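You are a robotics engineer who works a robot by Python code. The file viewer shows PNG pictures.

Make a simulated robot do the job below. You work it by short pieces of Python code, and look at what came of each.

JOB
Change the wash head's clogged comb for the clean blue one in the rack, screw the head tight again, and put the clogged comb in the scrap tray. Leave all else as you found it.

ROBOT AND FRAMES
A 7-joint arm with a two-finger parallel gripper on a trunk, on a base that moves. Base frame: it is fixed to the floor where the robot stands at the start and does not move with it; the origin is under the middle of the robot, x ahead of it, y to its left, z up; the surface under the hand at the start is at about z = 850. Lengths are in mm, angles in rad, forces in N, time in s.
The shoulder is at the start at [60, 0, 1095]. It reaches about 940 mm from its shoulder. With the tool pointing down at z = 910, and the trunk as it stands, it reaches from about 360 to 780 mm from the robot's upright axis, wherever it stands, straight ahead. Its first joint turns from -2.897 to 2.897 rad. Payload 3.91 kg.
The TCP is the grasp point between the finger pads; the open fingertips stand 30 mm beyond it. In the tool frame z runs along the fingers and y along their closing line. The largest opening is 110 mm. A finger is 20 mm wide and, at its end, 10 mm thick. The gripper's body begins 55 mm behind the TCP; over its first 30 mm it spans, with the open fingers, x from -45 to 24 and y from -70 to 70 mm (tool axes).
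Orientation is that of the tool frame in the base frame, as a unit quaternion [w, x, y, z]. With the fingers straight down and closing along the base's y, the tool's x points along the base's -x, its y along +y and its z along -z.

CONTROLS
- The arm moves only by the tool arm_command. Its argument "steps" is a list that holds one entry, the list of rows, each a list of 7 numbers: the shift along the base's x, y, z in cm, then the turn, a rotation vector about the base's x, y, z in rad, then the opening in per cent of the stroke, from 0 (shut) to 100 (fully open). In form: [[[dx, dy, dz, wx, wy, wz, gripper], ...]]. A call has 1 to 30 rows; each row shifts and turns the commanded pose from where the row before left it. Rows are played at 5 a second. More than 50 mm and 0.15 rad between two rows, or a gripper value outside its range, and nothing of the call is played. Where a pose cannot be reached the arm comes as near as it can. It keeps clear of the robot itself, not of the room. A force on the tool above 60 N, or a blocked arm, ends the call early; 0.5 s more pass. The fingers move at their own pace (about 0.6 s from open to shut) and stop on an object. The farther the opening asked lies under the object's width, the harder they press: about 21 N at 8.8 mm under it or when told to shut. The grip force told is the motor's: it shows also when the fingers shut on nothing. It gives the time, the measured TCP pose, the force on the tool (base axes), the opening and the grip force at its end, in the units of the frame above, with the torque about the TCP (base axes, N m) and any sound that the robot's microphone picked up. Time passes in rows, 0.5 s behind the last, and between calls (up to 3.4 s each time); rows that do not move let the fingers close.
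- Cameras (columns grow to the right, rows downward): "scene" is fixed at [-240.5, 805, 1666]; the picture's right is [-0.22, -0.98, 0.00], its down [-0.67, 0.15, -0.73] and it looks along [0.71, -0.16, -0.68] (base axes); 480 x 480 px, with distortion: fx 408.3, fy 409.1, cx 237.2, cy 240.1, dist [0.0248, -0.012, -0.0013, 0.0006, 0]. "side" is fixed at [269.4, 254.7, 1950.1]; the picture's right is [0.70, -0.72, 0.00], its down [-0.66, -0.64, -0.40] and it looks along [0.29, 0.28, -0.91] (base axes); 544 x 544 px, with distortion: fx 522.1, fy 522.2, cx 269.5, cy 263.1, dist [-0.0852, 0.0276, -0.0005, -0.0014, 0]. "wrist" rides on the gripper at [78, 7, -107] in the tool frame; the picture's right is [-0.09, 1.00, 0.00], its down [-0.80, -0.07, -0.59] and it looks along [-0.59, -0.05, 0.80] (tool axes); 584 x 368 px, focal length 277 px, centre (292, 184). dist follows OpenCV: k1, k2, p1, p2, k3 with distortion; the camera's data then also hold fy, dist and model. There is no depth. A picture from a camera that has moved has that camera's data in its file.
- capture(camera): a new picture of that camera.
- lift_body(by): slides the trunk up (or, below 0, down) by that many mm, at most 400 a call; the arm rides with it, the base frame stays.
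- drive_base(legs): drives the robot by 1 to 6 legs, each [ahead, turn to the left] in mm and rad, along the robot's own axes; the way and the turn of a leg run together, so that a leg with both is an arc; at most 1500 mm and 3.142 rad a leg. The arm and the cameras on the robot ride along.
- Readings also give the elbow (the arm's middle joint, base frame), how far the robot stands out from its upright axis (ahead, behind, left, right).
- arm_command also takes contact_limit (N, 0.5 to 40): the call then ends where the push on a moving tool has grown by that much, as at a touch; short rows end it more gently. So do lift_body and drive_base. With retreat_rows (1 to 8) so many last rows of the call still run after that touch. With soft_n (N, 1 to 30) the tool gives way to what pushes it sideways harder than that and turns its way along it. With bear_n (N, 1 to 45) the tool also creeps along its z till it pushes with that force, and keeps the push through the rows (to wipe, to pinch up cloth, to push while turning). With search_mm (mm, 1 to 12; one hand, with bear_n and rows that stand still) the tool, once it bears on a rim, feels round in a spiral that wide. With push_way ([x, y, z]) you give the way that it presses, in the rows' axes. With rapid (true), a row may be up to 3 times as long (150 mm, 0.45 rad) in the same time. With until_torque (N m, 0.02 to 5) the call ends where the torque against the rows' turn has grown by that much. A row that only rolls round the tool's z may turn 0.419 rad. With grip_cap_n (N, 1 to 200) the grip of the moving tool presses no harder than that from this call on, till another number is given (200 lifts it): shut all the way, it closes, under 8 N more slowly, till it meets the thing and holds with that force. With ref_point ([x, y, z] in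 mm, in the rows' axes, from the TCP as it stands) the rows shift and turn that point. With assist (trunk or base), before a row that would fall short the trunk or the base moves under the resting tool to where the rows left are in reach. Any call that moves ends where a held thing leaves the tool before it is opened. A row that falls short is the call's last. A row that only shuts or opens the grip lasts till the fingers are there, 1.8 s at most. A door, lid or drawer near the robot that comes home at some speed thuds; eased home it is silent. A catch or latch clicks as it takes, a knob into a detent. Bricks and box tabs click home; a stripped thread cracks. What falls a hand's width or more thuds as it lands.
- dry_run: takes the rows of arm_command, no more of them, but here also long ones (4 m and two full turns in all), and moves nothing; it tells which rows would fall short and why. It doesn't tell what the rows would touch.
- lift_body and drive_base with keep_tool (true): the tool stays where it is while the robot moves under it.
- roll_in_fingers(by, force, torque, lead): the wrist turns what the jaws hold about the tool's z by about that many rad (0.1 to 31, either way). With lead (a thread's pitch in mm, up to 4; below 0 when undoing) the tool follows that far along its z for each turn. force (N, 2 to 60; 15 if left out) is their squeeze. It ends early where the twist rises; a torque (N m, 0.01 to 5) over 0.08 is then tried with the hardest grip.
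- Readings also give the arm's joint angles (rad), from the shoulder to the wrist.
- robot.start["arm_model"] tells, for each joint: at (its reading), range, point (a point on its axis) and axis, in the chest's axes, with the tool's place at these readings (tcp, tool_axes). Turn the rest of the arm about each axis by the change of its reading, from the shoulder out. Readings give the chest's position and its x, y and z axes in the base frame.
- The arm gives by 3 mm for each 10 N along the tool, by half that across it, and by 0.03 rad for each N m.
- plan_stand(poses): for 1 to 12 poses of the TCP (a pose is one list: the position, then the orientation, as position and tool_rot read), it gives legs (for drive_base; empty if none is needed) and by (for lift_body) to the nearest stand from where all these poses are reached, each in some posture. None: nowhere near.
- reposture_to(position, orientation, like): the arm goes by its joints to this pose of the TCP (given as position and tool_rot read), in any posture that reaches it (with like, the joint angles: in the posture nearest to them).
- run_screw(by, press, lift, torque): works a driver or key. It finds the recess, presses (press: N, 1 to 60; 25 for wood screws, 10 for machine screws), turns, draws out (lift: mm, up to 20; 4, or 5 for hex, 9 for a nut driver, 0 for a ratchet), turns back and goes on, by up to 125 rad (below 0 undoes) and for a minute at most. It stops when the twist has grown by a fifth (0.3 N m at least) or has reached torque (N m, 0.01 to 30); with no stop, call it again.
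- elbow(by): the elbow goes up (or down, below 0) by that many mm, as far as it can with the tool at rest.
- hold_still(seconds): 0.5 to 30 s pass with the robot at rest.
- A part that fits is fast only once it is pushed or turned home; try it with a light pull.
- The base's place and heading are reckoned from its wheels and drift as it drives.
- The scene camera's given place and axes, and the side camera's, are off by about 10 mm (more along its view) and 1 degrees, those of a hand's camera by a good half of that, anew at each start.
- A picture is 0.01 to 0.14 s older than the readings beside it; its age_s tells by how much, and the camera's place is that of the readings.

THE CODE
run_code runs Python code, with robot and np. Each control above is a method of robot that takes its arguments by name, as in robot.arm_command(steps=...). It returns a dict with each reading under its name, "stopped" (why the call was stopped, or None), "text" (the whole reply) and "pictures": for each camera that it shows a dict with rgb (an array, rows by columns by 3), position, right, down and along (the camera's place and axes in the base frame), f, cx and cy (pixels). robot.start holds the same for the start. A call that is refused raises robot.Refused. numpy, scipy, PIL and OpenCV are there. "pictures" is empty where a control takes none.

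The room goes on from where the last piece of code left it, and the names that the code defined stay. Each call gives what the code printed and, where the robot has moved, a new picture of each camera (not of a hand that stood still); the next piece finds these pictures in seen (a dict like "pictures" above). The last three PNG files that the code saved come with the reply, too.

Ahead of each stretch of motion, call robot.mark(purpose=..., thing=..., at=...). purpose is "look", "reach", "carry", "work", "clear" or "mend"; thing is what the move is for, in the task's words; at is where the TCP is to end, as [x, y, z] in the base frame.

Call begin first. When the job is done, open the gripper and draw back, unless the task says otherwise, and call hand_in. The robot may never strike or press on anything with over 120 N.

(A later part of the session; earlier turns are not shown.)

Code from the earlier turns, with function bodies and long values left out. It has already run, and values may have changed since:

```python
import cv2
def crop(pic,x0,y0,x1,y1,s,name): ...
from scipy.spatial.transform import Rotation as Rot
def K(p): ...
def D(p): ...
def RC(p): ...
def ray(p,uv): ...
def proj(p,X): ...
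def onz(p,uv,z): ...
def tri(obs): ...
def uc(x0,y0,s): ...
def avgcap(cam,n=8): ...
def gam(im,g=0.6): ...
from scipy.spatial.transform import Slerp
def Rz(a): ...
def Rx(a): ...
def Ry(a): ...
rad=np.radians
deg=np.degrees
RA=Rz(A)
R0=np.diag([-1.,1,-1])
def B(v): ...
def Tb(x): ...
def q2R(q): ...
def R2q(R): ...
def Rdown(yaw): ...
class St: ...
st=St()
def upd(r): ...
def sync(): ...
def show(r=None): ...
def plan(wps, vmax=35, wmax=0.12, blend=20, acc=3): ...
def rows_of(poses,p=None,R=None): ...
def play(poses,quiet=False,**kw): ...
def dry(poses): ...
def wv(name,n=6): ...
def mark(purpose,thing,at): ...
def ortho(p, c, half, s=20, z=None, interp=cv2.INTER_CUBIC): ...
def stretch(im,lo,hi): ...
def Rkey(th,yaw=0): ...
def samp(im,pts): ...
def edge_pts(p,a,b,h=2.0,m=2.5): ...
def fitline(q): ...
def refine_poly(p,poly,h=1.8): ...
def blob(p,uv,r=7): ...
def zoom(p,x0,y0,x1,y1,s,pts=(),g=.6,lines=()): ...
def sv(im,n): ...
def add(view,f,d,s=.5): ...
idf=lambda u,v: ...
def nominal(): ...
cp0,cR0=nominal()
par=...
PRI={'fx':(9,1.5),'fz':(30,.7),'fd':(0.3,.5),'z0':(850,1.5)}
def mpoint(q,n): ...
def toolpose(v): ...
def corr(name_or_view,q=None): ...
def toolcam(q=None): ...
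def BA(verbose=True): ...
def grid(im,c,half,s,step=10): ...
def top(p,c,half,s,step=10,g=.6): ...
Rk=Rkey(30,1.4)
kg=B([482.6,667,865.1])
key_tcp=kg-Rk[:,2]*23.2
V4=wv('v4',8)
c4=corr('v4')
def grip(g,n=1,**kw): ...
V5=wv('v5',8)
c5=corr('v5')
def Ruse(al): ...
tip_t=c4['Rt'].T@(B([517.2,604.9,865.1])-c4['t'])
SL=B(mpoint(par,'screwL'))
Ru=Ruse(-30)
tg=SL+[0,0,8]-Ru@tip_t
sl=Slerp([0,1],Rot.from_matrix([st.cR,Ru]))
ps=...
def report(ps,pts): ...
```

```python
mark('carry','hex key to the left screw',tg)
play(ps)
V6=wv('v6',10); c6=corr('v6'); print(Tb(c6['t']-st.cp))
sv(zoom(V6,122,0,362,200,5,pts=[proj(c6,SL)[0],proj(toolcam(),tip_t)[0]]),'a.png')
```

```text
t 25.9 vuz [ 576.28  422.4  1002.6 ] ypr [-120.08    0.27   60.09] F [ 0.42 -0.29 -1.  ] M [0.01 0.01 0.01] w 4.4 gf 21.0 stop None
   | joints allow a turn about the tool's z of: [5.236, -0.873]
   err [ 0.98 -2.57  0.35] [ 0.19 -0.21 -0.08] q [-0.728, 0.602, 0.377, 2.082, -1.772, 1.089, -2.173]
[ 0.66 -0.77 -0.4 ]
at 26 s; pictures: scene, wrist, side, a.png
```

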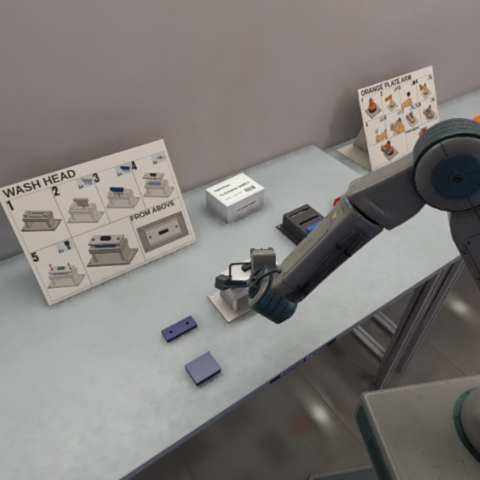

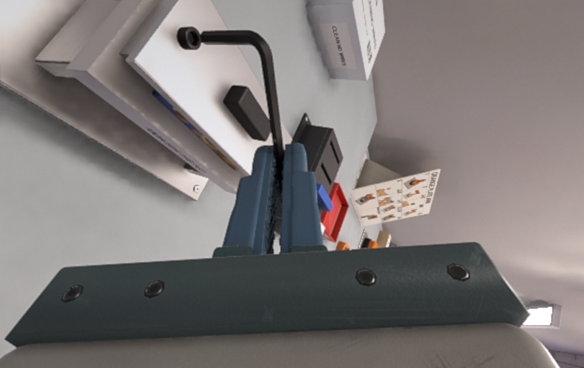

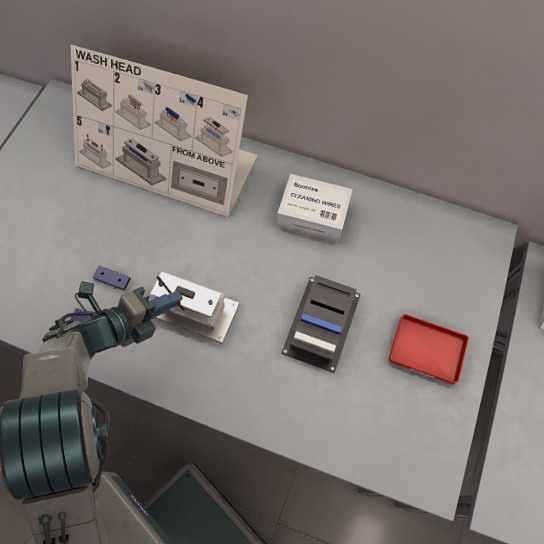

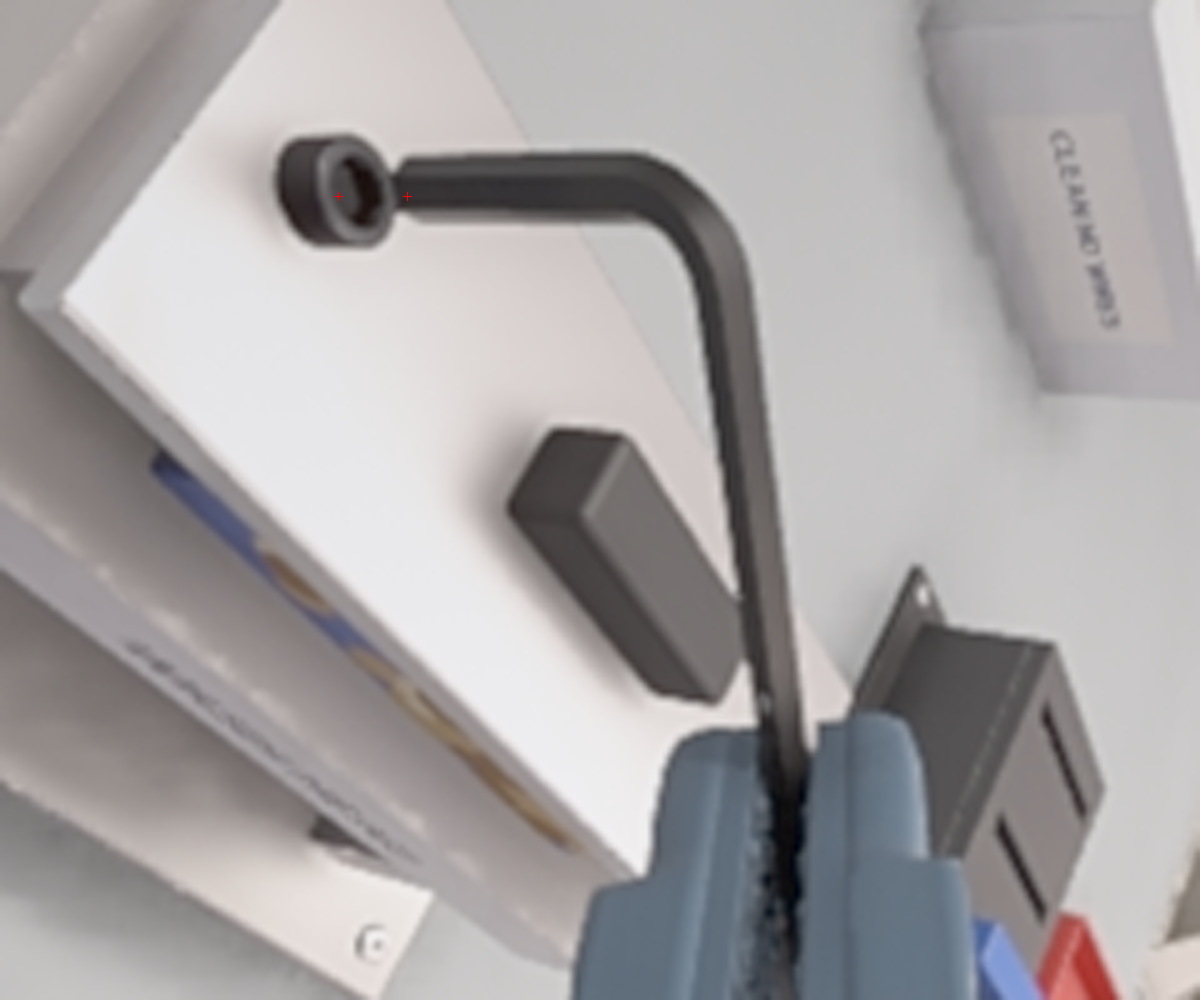

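```python
V6=wv('v6',20); c6=corr('v6')
sv(np.vstack([zoom(V6,170,20,230,56,18,g=.5),zoom(V5,170,20,230,56,18,g=.5)]),'a.png')
sv(zoom(V6,0,0,240,220,5,pts=[proj(c6,B(mpoint(par,n)))[0] for n in ('cov_FL','base_FR','bolt_FR')]),'b.png')
sv(zoom(V5,40,0,320,160,4,pts=[proj(c5,B(mpoint(par,n)))[0] for n in ('holeL','holeR','hol_FL','hol_BL','hol_FL0','blk_BL','blk_BR','blk_FL','blk_FL0')]),'c.png')
```

```text
at 26 s; pictures: a.png, b.png, c.png
```

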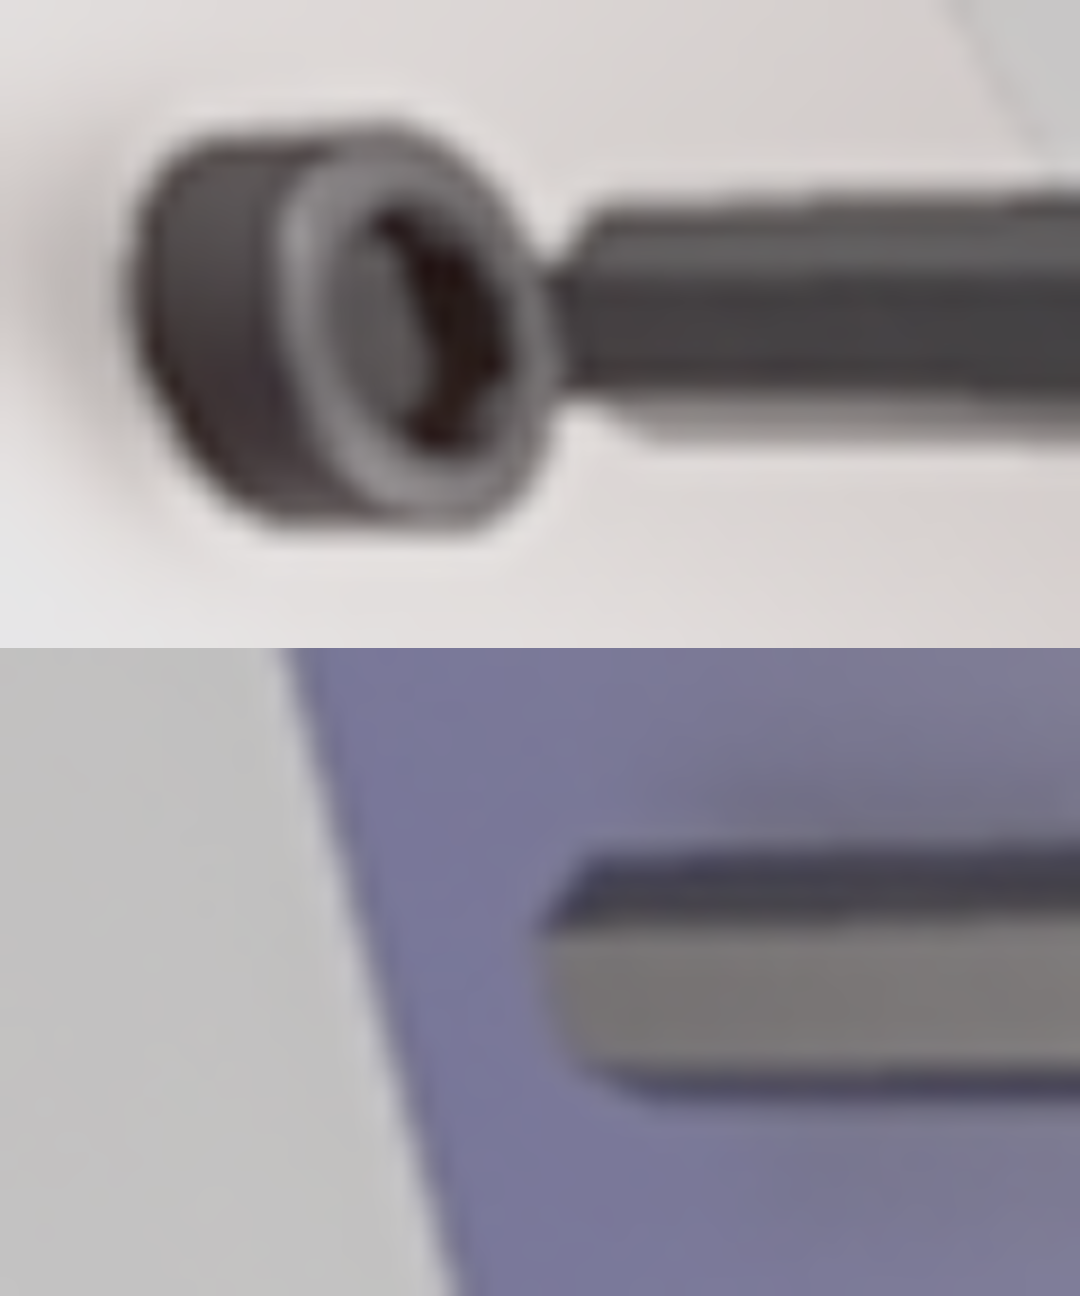

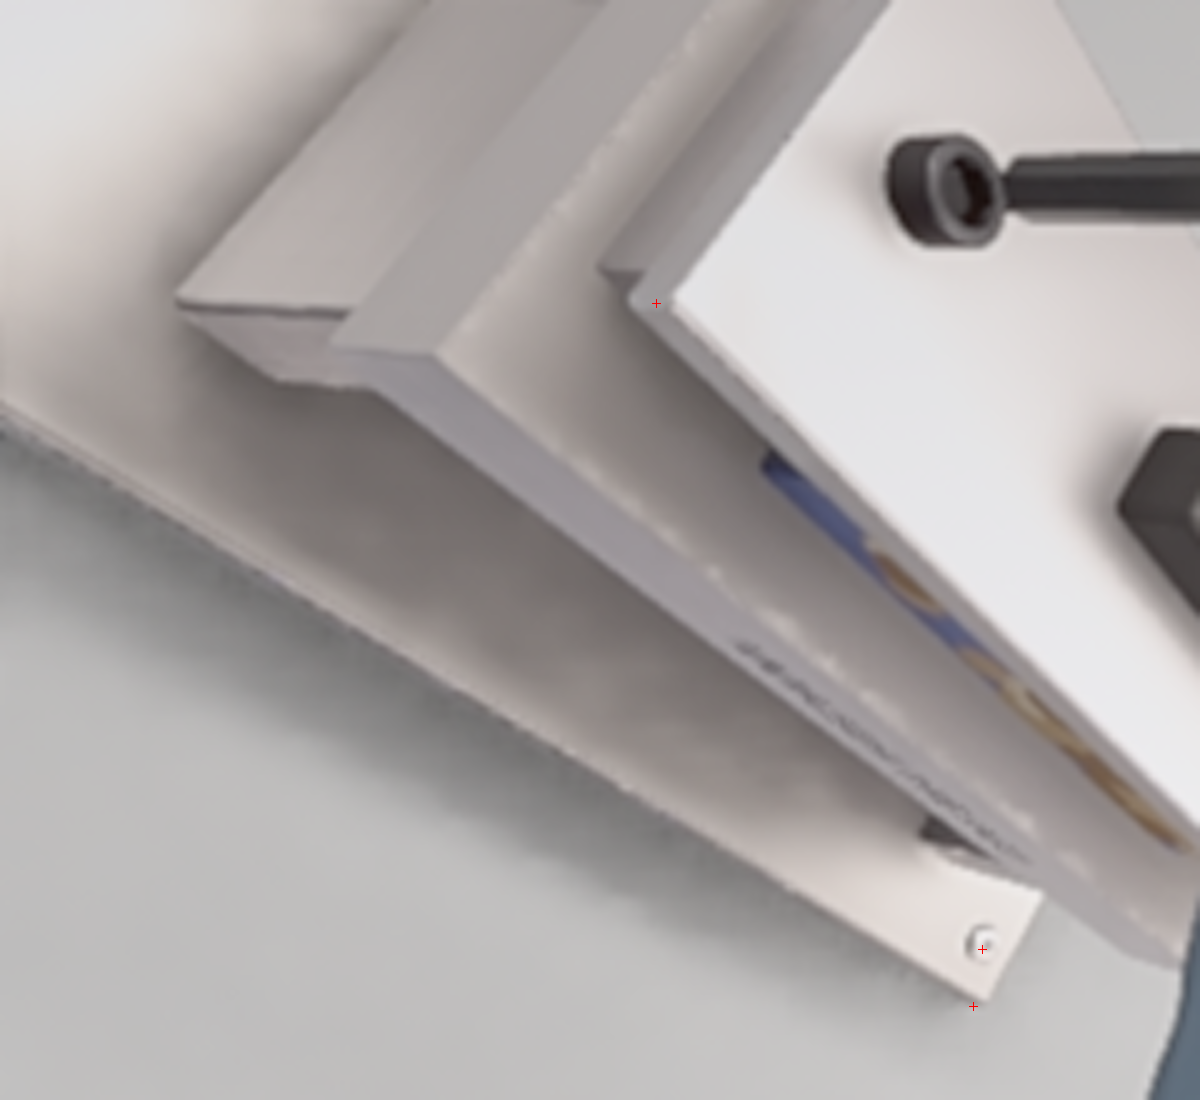

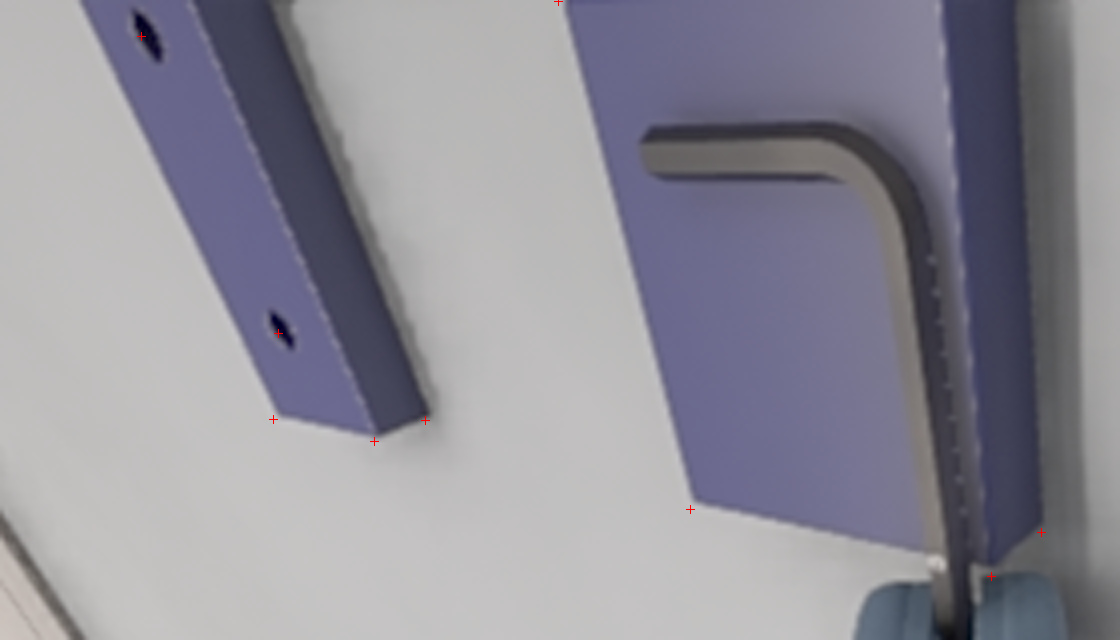

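```python
add('v6',uc(170,20,18),{'screwL':(418,327)},.35)
add('v6',uc(0,0,5),{'cov_FL':(672,300),'base_FR':(986,1001),'bolt_FR':(988,944)})
add('v6',uc(122,0,5),{'rack_sBL':(925,597)},.8)
add('v5',uc(40,0,4),{'holeR':(147,35),'holeL':(282,330),'hol_BL':(279,415),'hol_FL':(378,436),'hol_FL0':(431,414),'blk_BL':(694,501),'blk_FL':(991,567),'blk_FL0':(1043,524)})
add('v5',uc(170,20,18),{'ktip':(612,978-648)},.4); add('v3',uc(172,0,5),{'ktip':(295,188)},.5); add('v1',uc(490,0,7),{'ktip':(295,361)},.8)
_mp=mpoint
def mpoint(q,n):
    if n=='ktip': return np.array([q['kv'],q['ku'],q['bz']+2.5])
    return _mp(q,n)
par.update(kv=517,ku=605)
_corr0=corr
def corr(nv,q=None):
    q=q or par; o=_corr0(nv,q)
    if isinstance(nv,str) and nv+':0' in q:
        d=np.array([q[nv+':%d'%i] for i in range(6)]); dR=Rot.from_rotvec(rad(B(d[3:]))).as_matrix()
        o['position']=o['t']+B(d[:3])+dR@(o['position']-o['t']); o['t']=o['t']+B(d[:3]); o['Rt']=dR@o['Rt']
        for k in('right','down','along'): o[k]=dR@o[k]
    return o
def freeview(v):
    for i in range(6): par.setdefault(v+':%d'%i,0.); PRI[v+':%d'%i]=(0,.6 if i<3 else .15)
for v in('v1','v2','v3','v5','v6'): freeview(v)
cp0,cR0=nominal(); print(cp0)
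BA()
c5=corr('v5'); c6=corr('v6')
tip_t=c5['Rt'].T@(B(mpoint(par,'ktip'))-c5['t']); print(tip_t,proj(toolcam(),tip_t),uc(170,20,18)(618,325))
print('tip',Tb(c6['t']+c6['Rt']@tip_t),'screw',mpoint(par,'screwL'),proj(c6,B(mpoint(par,'screwL'))),uc(170,20,18)(418,327))
```

```text
[  78.17    6.57 -107.09]
scene rms 0.22 []
side rms 0.28 []
v1 rms 0.28 []
v2 rms 0.29 []
v3 rms 0.28 []
v5 rms 0.18 []
v6 rms 0.32 []
fing [-0.16 -0.17 -0.12 -0.05  0.21 -0.01 -0.14  0.02  0.34 -0.09  0.41  0.3 ]
z0 850.43±0.85, hv 623.49±0.83, hu 613.82±0.54, ha -0.03±0.23, hl 39.54±0.17, hw 15.63±0.14, hz 861.35±0.84, hs 22.03±0.15, bv 503.33±0.62, bu 621.06±0.53, ba -0.37±0.21, bl 30.73±0.18, bw 25.34±0.18, bz 863.60±0.86, wv 623.22±0.57, wu 413.70±0.45, wa -0.23±0.15, cl 67.87±0.33, cw 26.36±0.18, cz 945.92±0.83, ss 56.06±0.29, sz 951.23±0.81, pl 94.07±0.42, pw 49.06±0.47, pz 855.28±1.13, bi 10.00±0.32, boz 858.94±1.12, fx 10.09±0.45, fz 29.87±0.59, fd 0.94±0.16, cam0 2.23±0.52, cam1 6.77±0.32, cam2 4.21±0.68, cam3 -0.08±0.10, cam4 0.09±0.13, cam5 0.19±0.12, side0 -1.06±7.85, side1 -9.06±6.94, side2 2.70±5.71, side3 -0.26±0.38, side4 0.53±0.39, side5 -0.04±0.19, scene0 -3.72±5.59, scene1 -7.04±5.98, scene2 7.39±6.37, scene3 -0.80±0.36, scene4 0.42±0.43, scene5 1.10±0.21, rack_sFL.0 604.79±0.97, rack_sFL.1 186.22±1.59, rack_sFL.2 855.28±1.79, rack_sBL.0 779.33±1.88, rack_sBL.1 186.66±2.01, rack_sBL.2 855.94±2.13, keylong.0 480.07±1.51, keylong.1 696.74±1.30, keylong.2 869.69±2.88, keyshort.0 516.11±1.43, keyshort.1 604.96±1.16, keyshort.2 867.89±2.70, keybend.0 485.22±1.38, keybend.1 606.66±1.18, keybend.2 867.04±2.72, rack_sFR.0 604.24±1.95, rack_sFR.1 80.15±2.34, rack_sFR.2 855.50±3.94, blue_BL.0 678.31±1.97, blue_BL.1 176.13±1.81, blue_BL.2 919.64±3.31, blue_BR.0 677.02±2.11, blue_BR.1 90.15±2.23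, blue_BR.2 918.94±3.62, blue_FR.0 666.07±2.07, blue_FR.1 90.26±2.22, blue_FR.2 917.05±3.60, blue_FL.0 666.31±1.91, blue_FL.1 176.66±1.79, blue_FL.2 918.69±3.27, tray_BL.0 768.57±3.21, tray_BL.1 -27.68±3.43, tray_BL.2 870.05±5.17, tray_BR.0 767.90±3.73, tray_BR.1 -173.45±4.94, tray_BR.2 872.91±6.19, tray_FR.0 660.11±2.92, tray_FR.1 -172.34±4.59, tray_FR.2 874.05±5.75, tray_FL.0 660.92±2.49, tray_FL.1 -24.12±3.13, tray_FL.2 871.56±4.69, kv 517.04±0.70, ku 605.37±0.49, v1:0 -0.28±0.55, v1:1 -0.14±0.52, v1:2 0.09±0.53, v1:3 -0.06±0.12, v1:4 0.03±0.12, v1:5 0.04±0.10, v2:0 -0.04±0.51, v2:1 -0.12±0.46, v2:2 0.12±0.48, v2:3 0.05±0.11, v2:4 0.05±0.14, v2:5 0.00±0.11, v3:0 0.58±0.47, v3:1 -0.24±0.45, v3:2 -0.54±0.54, v3:3 0.02±0.14, v3:4 0.06±0.13, v3:5 0.09±0.11, v5:0 -0.05±0.45, v5:1 0.34±0.45, v5:2 0.63±0.52, v5:3 0.04±0.14, v5:4 -0.07±0.13, v5:5 -0.03±0.11, v6:0 -0.16±0.55, v6:1 0.18±0.56, v6:2 -0.37±0.56, v6:3 0.05±0.14, v6:4 -0.00±0.14, v6:5 0.02±0.14
[ 63.   -28.73  38.6 ] [[203.6  37.8]] (203.86111111111111, 37.58333333333333)
tip [623.89 469.35 957.69] screw [623.45 469.76 951.23] [[192.66  37.84]] (192.75, 37.69444444444444)
at 26 s; pictures: none, as the robot has not moved
```

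```python
def rel(d,vmax=1.5,g=None,R=None,acc=1,**kw): return play(plan([(st.cp+B(d),st.cR if R is None else R,st.g if g is None else g)],vmax=vmax,blend=0.01,acc=acc),**kw)
p1=st.cp+B([-.45,.35,-4]); p2=p1+[0,0,-5]
mark('work','hex key into the left screw',p2)
play(plan([(p1,st.cR,0),(p2,st.cR,0)],vmax=1.3,blend=.5,acc=2),contact_limit=3)
V7=wv('v7',10); c7=corr('v7'); print(Tb(c7['t']+c7['Rt']@tip_t))
sv(np.vstack([zoom(V7,170,20,230,56,18,g=.5),zoom(V6,170,20,230,56,18,g=.5)]),'a.png')
```

```text
t 28.5 vuz [573.43 425.15 994.9 ] ypr [-120.2     0.72   60.28] F [ 0.38 -0.38  1.3 ] M [ 0.02 -0.05 -0.04] w 4.4 gf 20.7 stop stopped in row 9: the force on the tool changed by as much as was asked; the commanded pose now lies on the row's line, as far along as the tool got
   | joints allow a turn about the tool's z of: [5.236, -0.873]
   | stopped in row 9: the force on the tool changed by as much as was asked; the commanded pose now lies on the row's line, as far along as the tool got
   err [0. 0. 0.] [0. 0. 0.] q [-0.735, 0.616, 0.374, 2.091, -1.787, 1.1, -2.136]
[621.64 468.99 952.63]
at 28 s; pictures: scene, wrist, side, a.png
```

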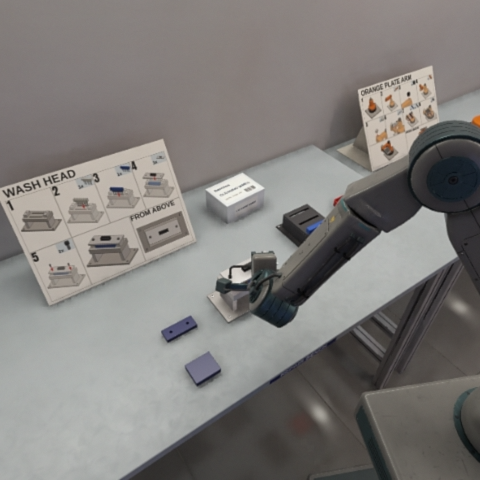

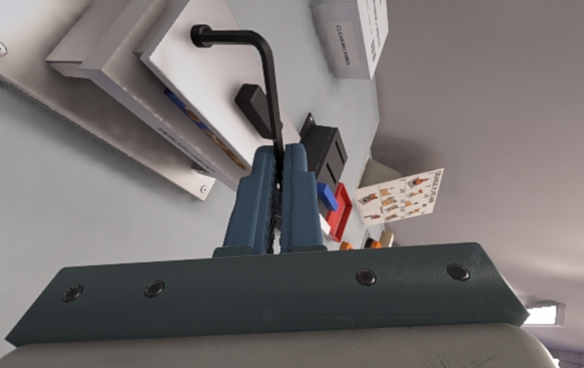

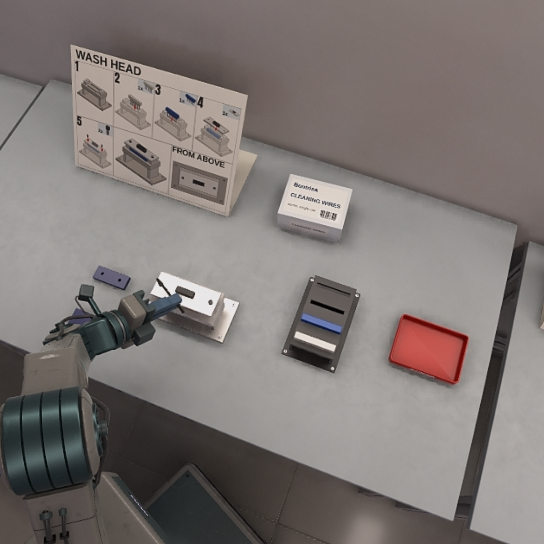

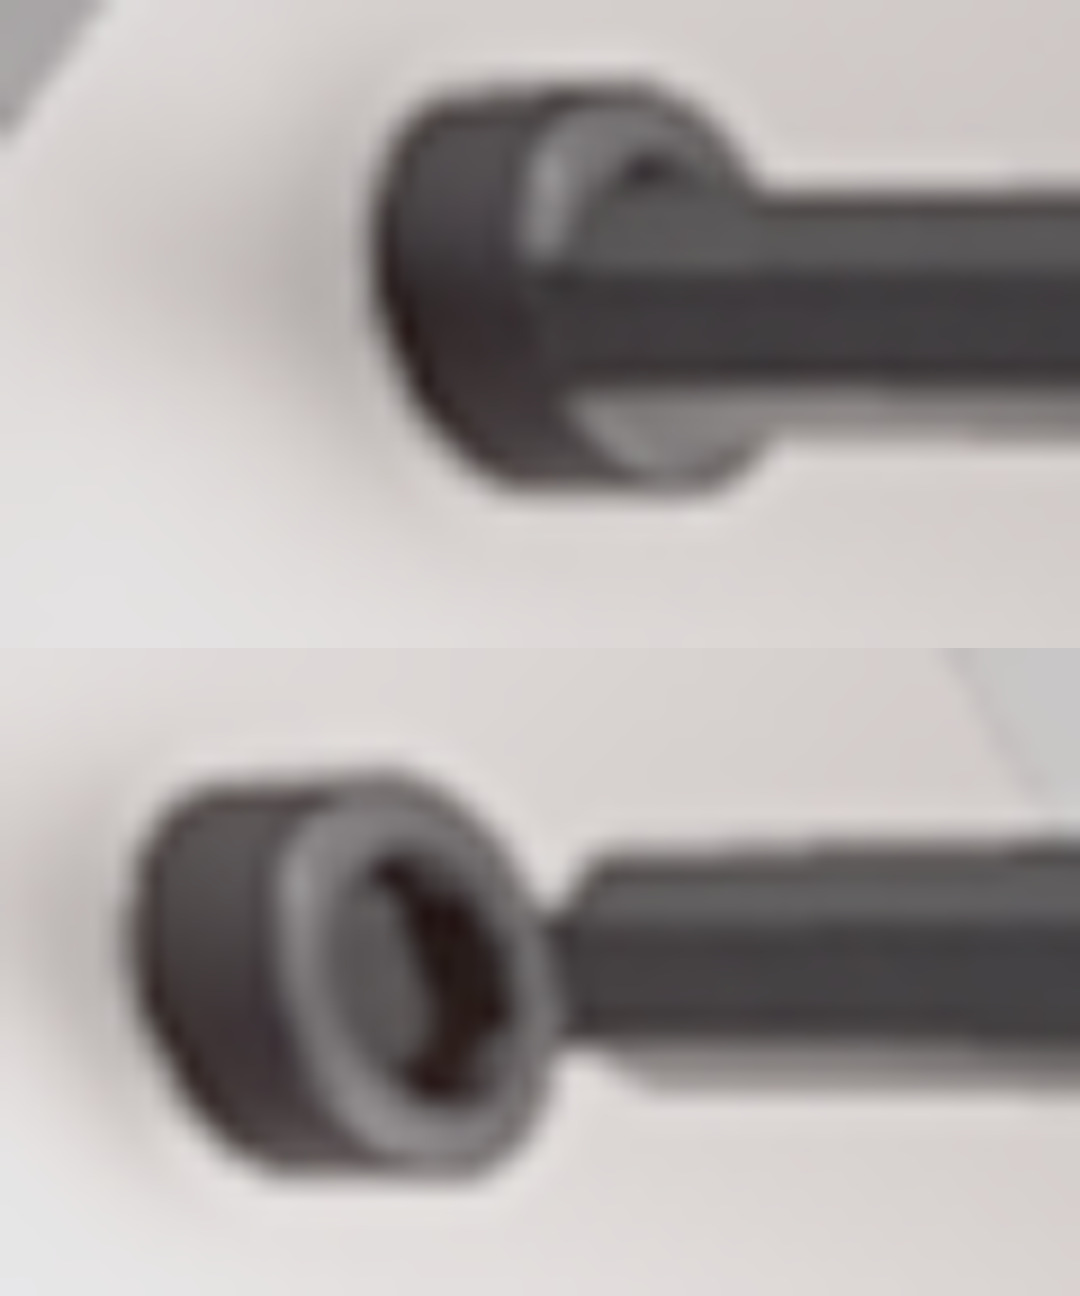

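```python
fz=uc(170,20,18)
def offs(c,sock,tip=(612,321)):
    z=(c['t']+c['Rt']@tip_t)[2]; return Tb(onz(c,fz(*sock),z)-onz(c,fz(*tip),z))
d=offs(c7,(657,290)); print(d)
p1=st.cp+B(d)+[0,0,-.5]; p2=p1+[0,0,-3]
play([(st.cp+B(d)*.5,st.cR,0),(p1,st.cR,0),(p1+[0,0,-.5],st.cR,0),(p1+[0,0,-1.3],st.cR,0),(p1+[0,0,-2.2],st.cR,0),(p2,st.cR,0)],contact_limit=3.5)
def keyview(n='k'):
    V=wv(n,10); c=corr(n); print('tip',Tb(c['t']+c['Rt']@tip_t))
    sv(np.vstack([zoom(V,170,20,230,56,18,g=.5),zoom(V,170,20,290,110,9,g=.5,lines=KL)]),'a.png'); return c
sd=np.array([0,-.866,.5]); cor=tip_t-sd*33.2
KL=[proj(toolcam(),[tip_t,cor,cor-[60,0,0]])]
c=keyview()
```

```text
[ 1.75 -0.55  0.  ]
t 30.0 vuz [575.9  423.55 995.2 ] ypr [-120.26    0.26   59.8 ] F [-0.78 -1.3   1.4 ] M [-0.07 -0.   -0.04] w 4.4 gf 20.7 stop stopped in row 5: the force on the tool changed by as much as was asked; the commanded pose now lies on the row's line, as far along as the tool got
   | joints allow a turn about the tool's z of: [5.236, -0.873]
   | stopped in row 5: the force on the tool changed by as much as was asked; the commanded pose now lies on the row's line, as far along as the tool got
   err [0. 0. 0.] [0. 0. 0.] q [-0.73, 0.62, 0.372, 2.079, -1.777, 1.089, -2.159]
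tip [626.05 469.17 950.92]
at 30 s; pictures: scene, wrist, side, a.png
```

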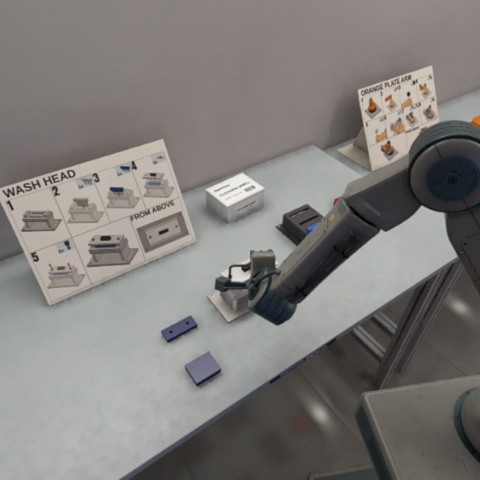

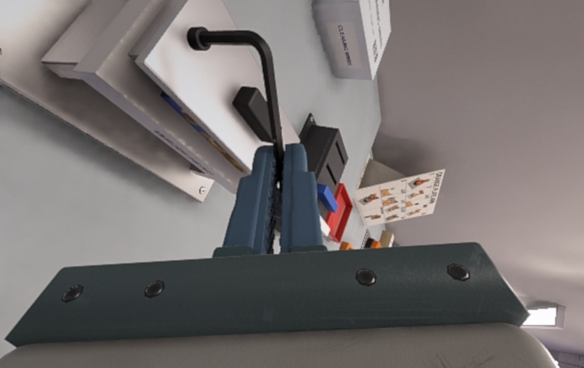

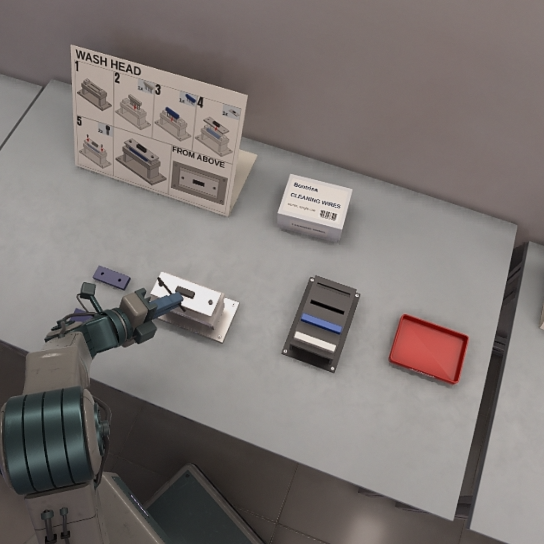

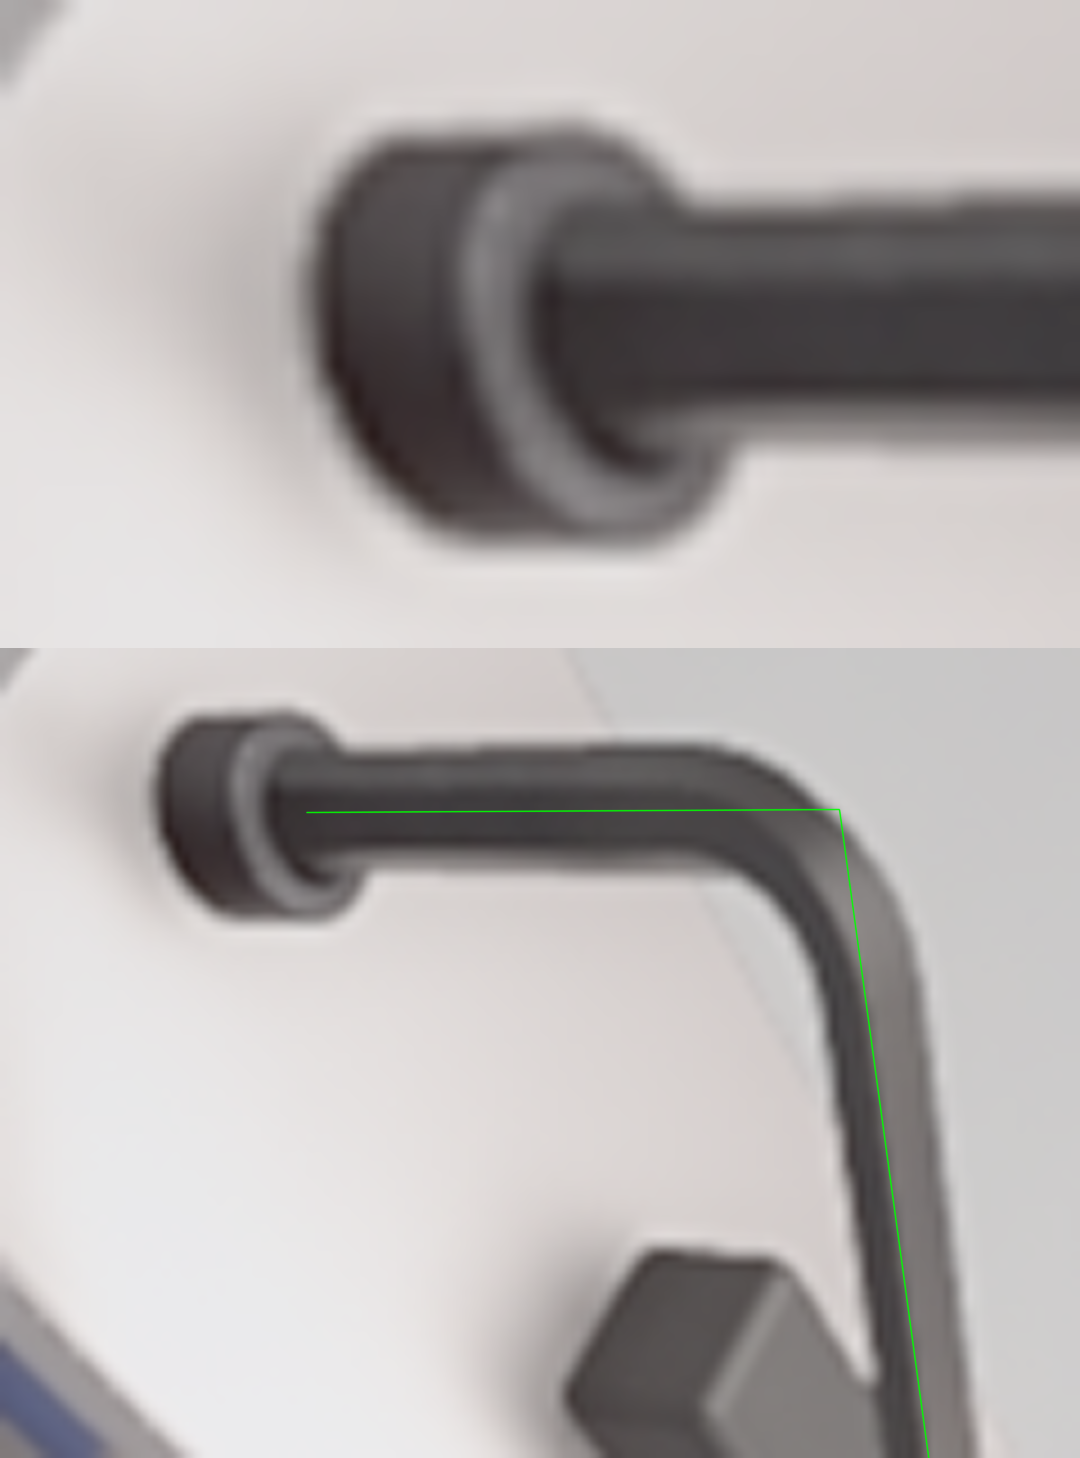

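```python
def about(p0,R0_,ang,dz=0,d=(0,0,0),g=0):
    piv=p0+R0_@tip_t; Q=Rz(rad(ang)); return (piv+Q@(p0-piv)+[0,0,dz]+B(d),Q@R0_,g)
d=offs(c,(600,337),(616,328)); print(d)
ps=[about(st.cp,st.cR,a,0,d*k) for a,k in ((0,.6),(1,1),(2.5,1),(3,1),(2,1),(1,1),(1,1))]
play(ps,bear_n=3.5,push_way=[0,0,-1]); sync()
c=keyview()
```

```text
[-0.57  0.22  0.  ]
t 31.6 vuz [577.41 423.01 992.7 ] ypr [-118.7     0.22   60.05] F [-0.46 -0.56 -0.7 ] M [-0.08  0.01 -0.06] w 4.4 gf 21.2 stop None
   | joints allow a turn about the tool's z of: [5.236, -0.873]
   err [ 1.29  0.07 -2.5 ] [-0.16 -0.2   0.56] q [-0.726, 0.618, 0.367, 2.093, -1.813, 1.079, -2.145]
tip [625.26 468.45 949.47]
at 32 s; pictures: scene, wrist, side, a.png
```

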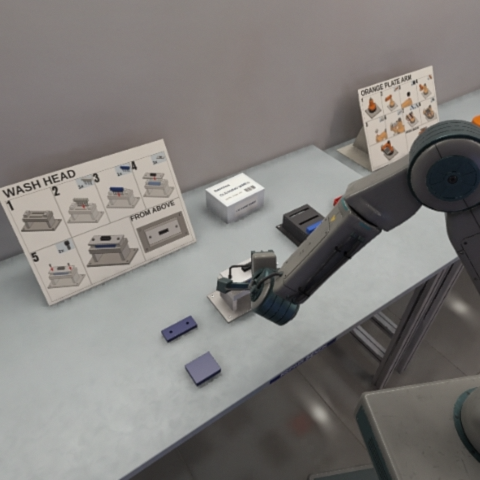

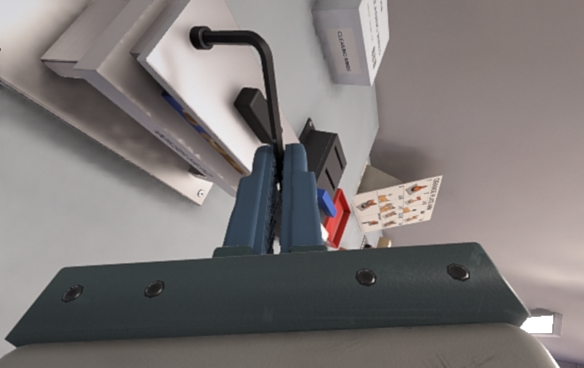

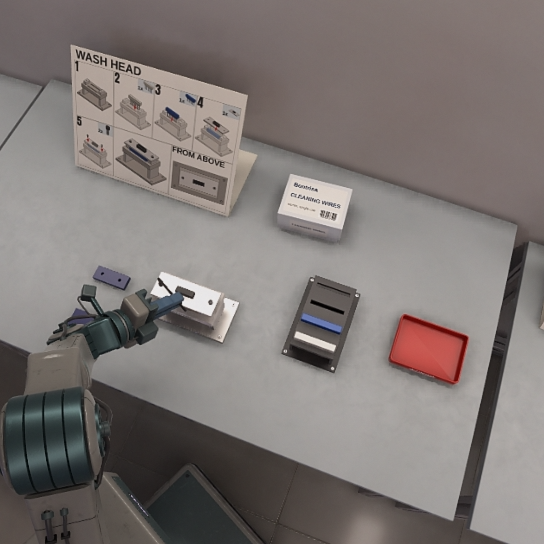

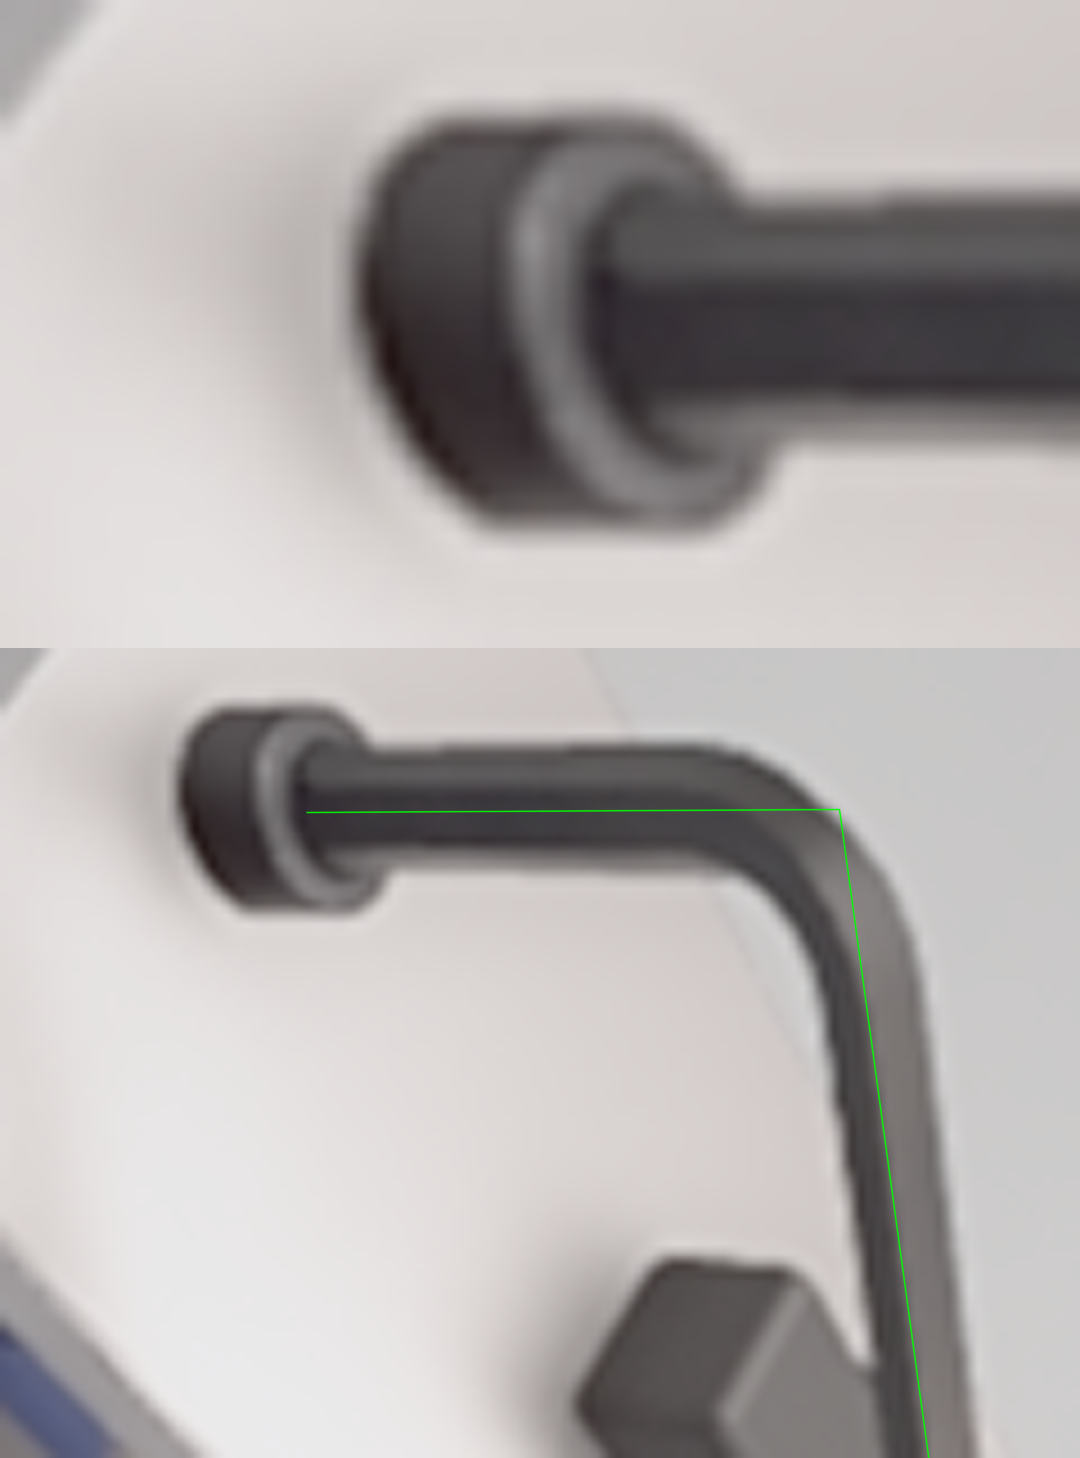

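```python
rel([0,0,-3.6],vmax=.8,contact_limit=3.5)
c=keyview()
```

```text
t 32.9 vuz [577.33 422.82 992.5 ] ypr [-118.69    0.4    60.09] F [ 0.06 -1.12  0.3 ] M [-0.   -0.01 -0.05] w 4.4 gf 21.3 stop stopped in row 4: the force on the tool changed by as much as was asked; the commanded pose now lies on the row's line, as far along as the tool got
   | joints allow a turn about the tool's z of: [5.236, -0.873]
   | stopped in row 4: the force on the tool changed by as much as was asked; the commanded pose now lies on the row's line, as far along as the tool got
   err [0. 0. 0.] [0. 0. 0.] q [-0.728, 0.62, 0.367, 2.094, -1.815, 1.079, -2.14]
tip [623.26 468.13 949.12]
at 33 s; pictures: scene, wrist, side, a.png
```

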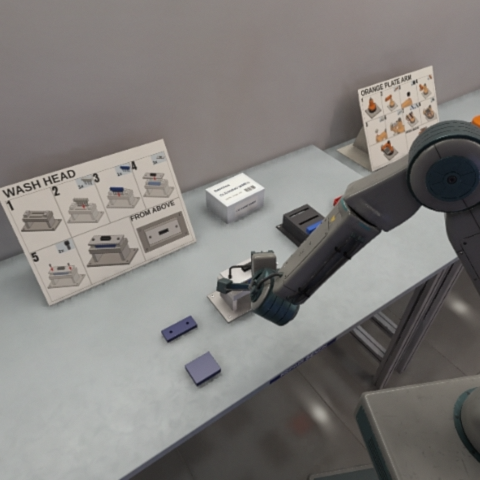

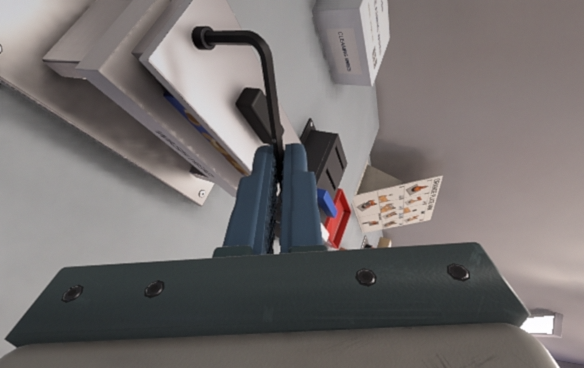

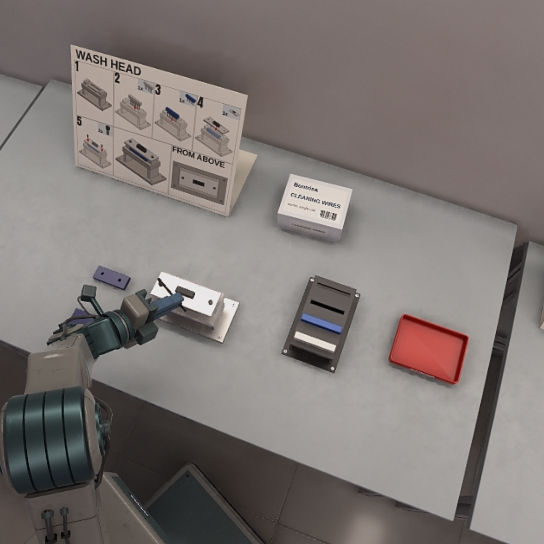

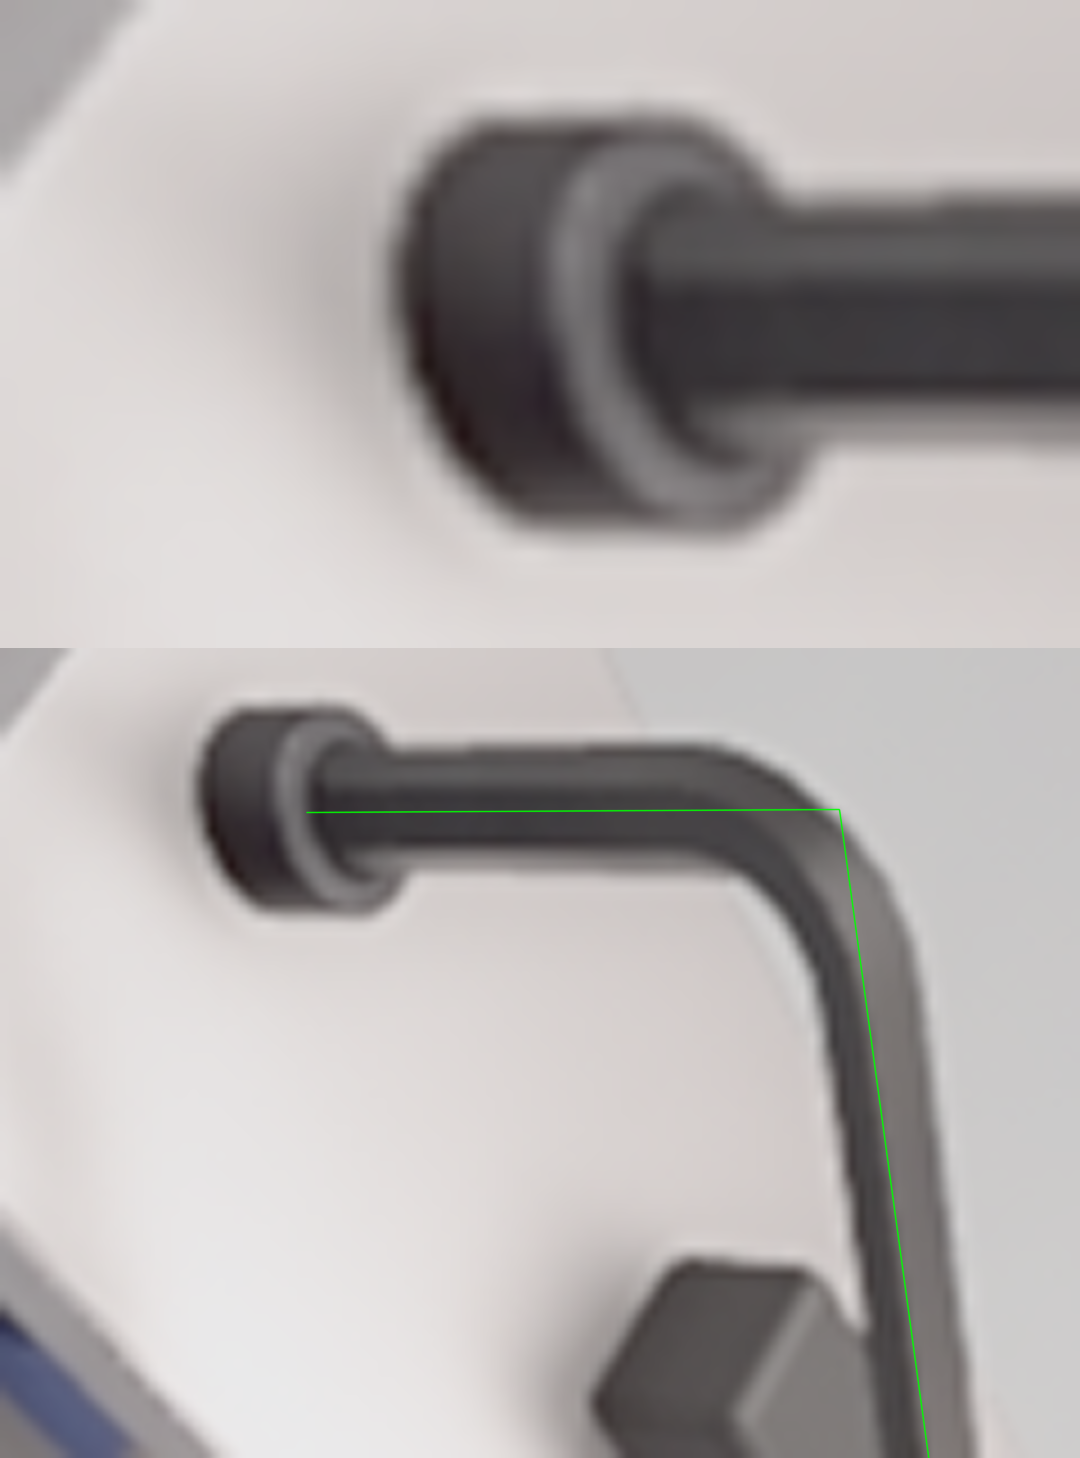

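```python
def torque(r=None):
    r=r or st.r; F=np.array(r.get('mean force',r['ft_force'])); return (np.array(r['wrist_torque'])+np.cross(-st.R@tip_t,F))
def turn(ang,n,dz=0,**kw):
    r=play([about(st.cp,st.cR,ang*(i+1)/n,dz*(i+1)/n) for i in range(n)],quiet=True,**kw)
    al=lambda R:(deg(np.arctan2(*Tb(R[:,0])[1::-1]))-90)
    print('cmd %.1f is %.1f'%(al(st.cR),al(st.R)),'Mtip',Tb(torque()),'M',Tb(r['wrist_torque']),'F',Tb(r['ft_force']),'w',st.w,r['stopped'],[l for l in r['text'].split('\n') if 'sound' in l or 'heard' in l])
    return r
mark('work','loosen the left screw with the hex key',about(st.cp,st.cR,45)[0])
turn(5,3,-1.2)
for i in range(2):
    if abs(torque()[2])>.7: break
    turn(3,2)
c=keyview()
```

```text
cmd -23.7 is -24.1 Mtip [-181.21  129.66  -31.97] M [ 0.17 -0.12 -0.07] F [-2.39 -2.02  5.4 ] w 4.4 None []
tip [624.81 467.89 949.19]
at 34 s; pictures: scene, wrist, side, a.png
```

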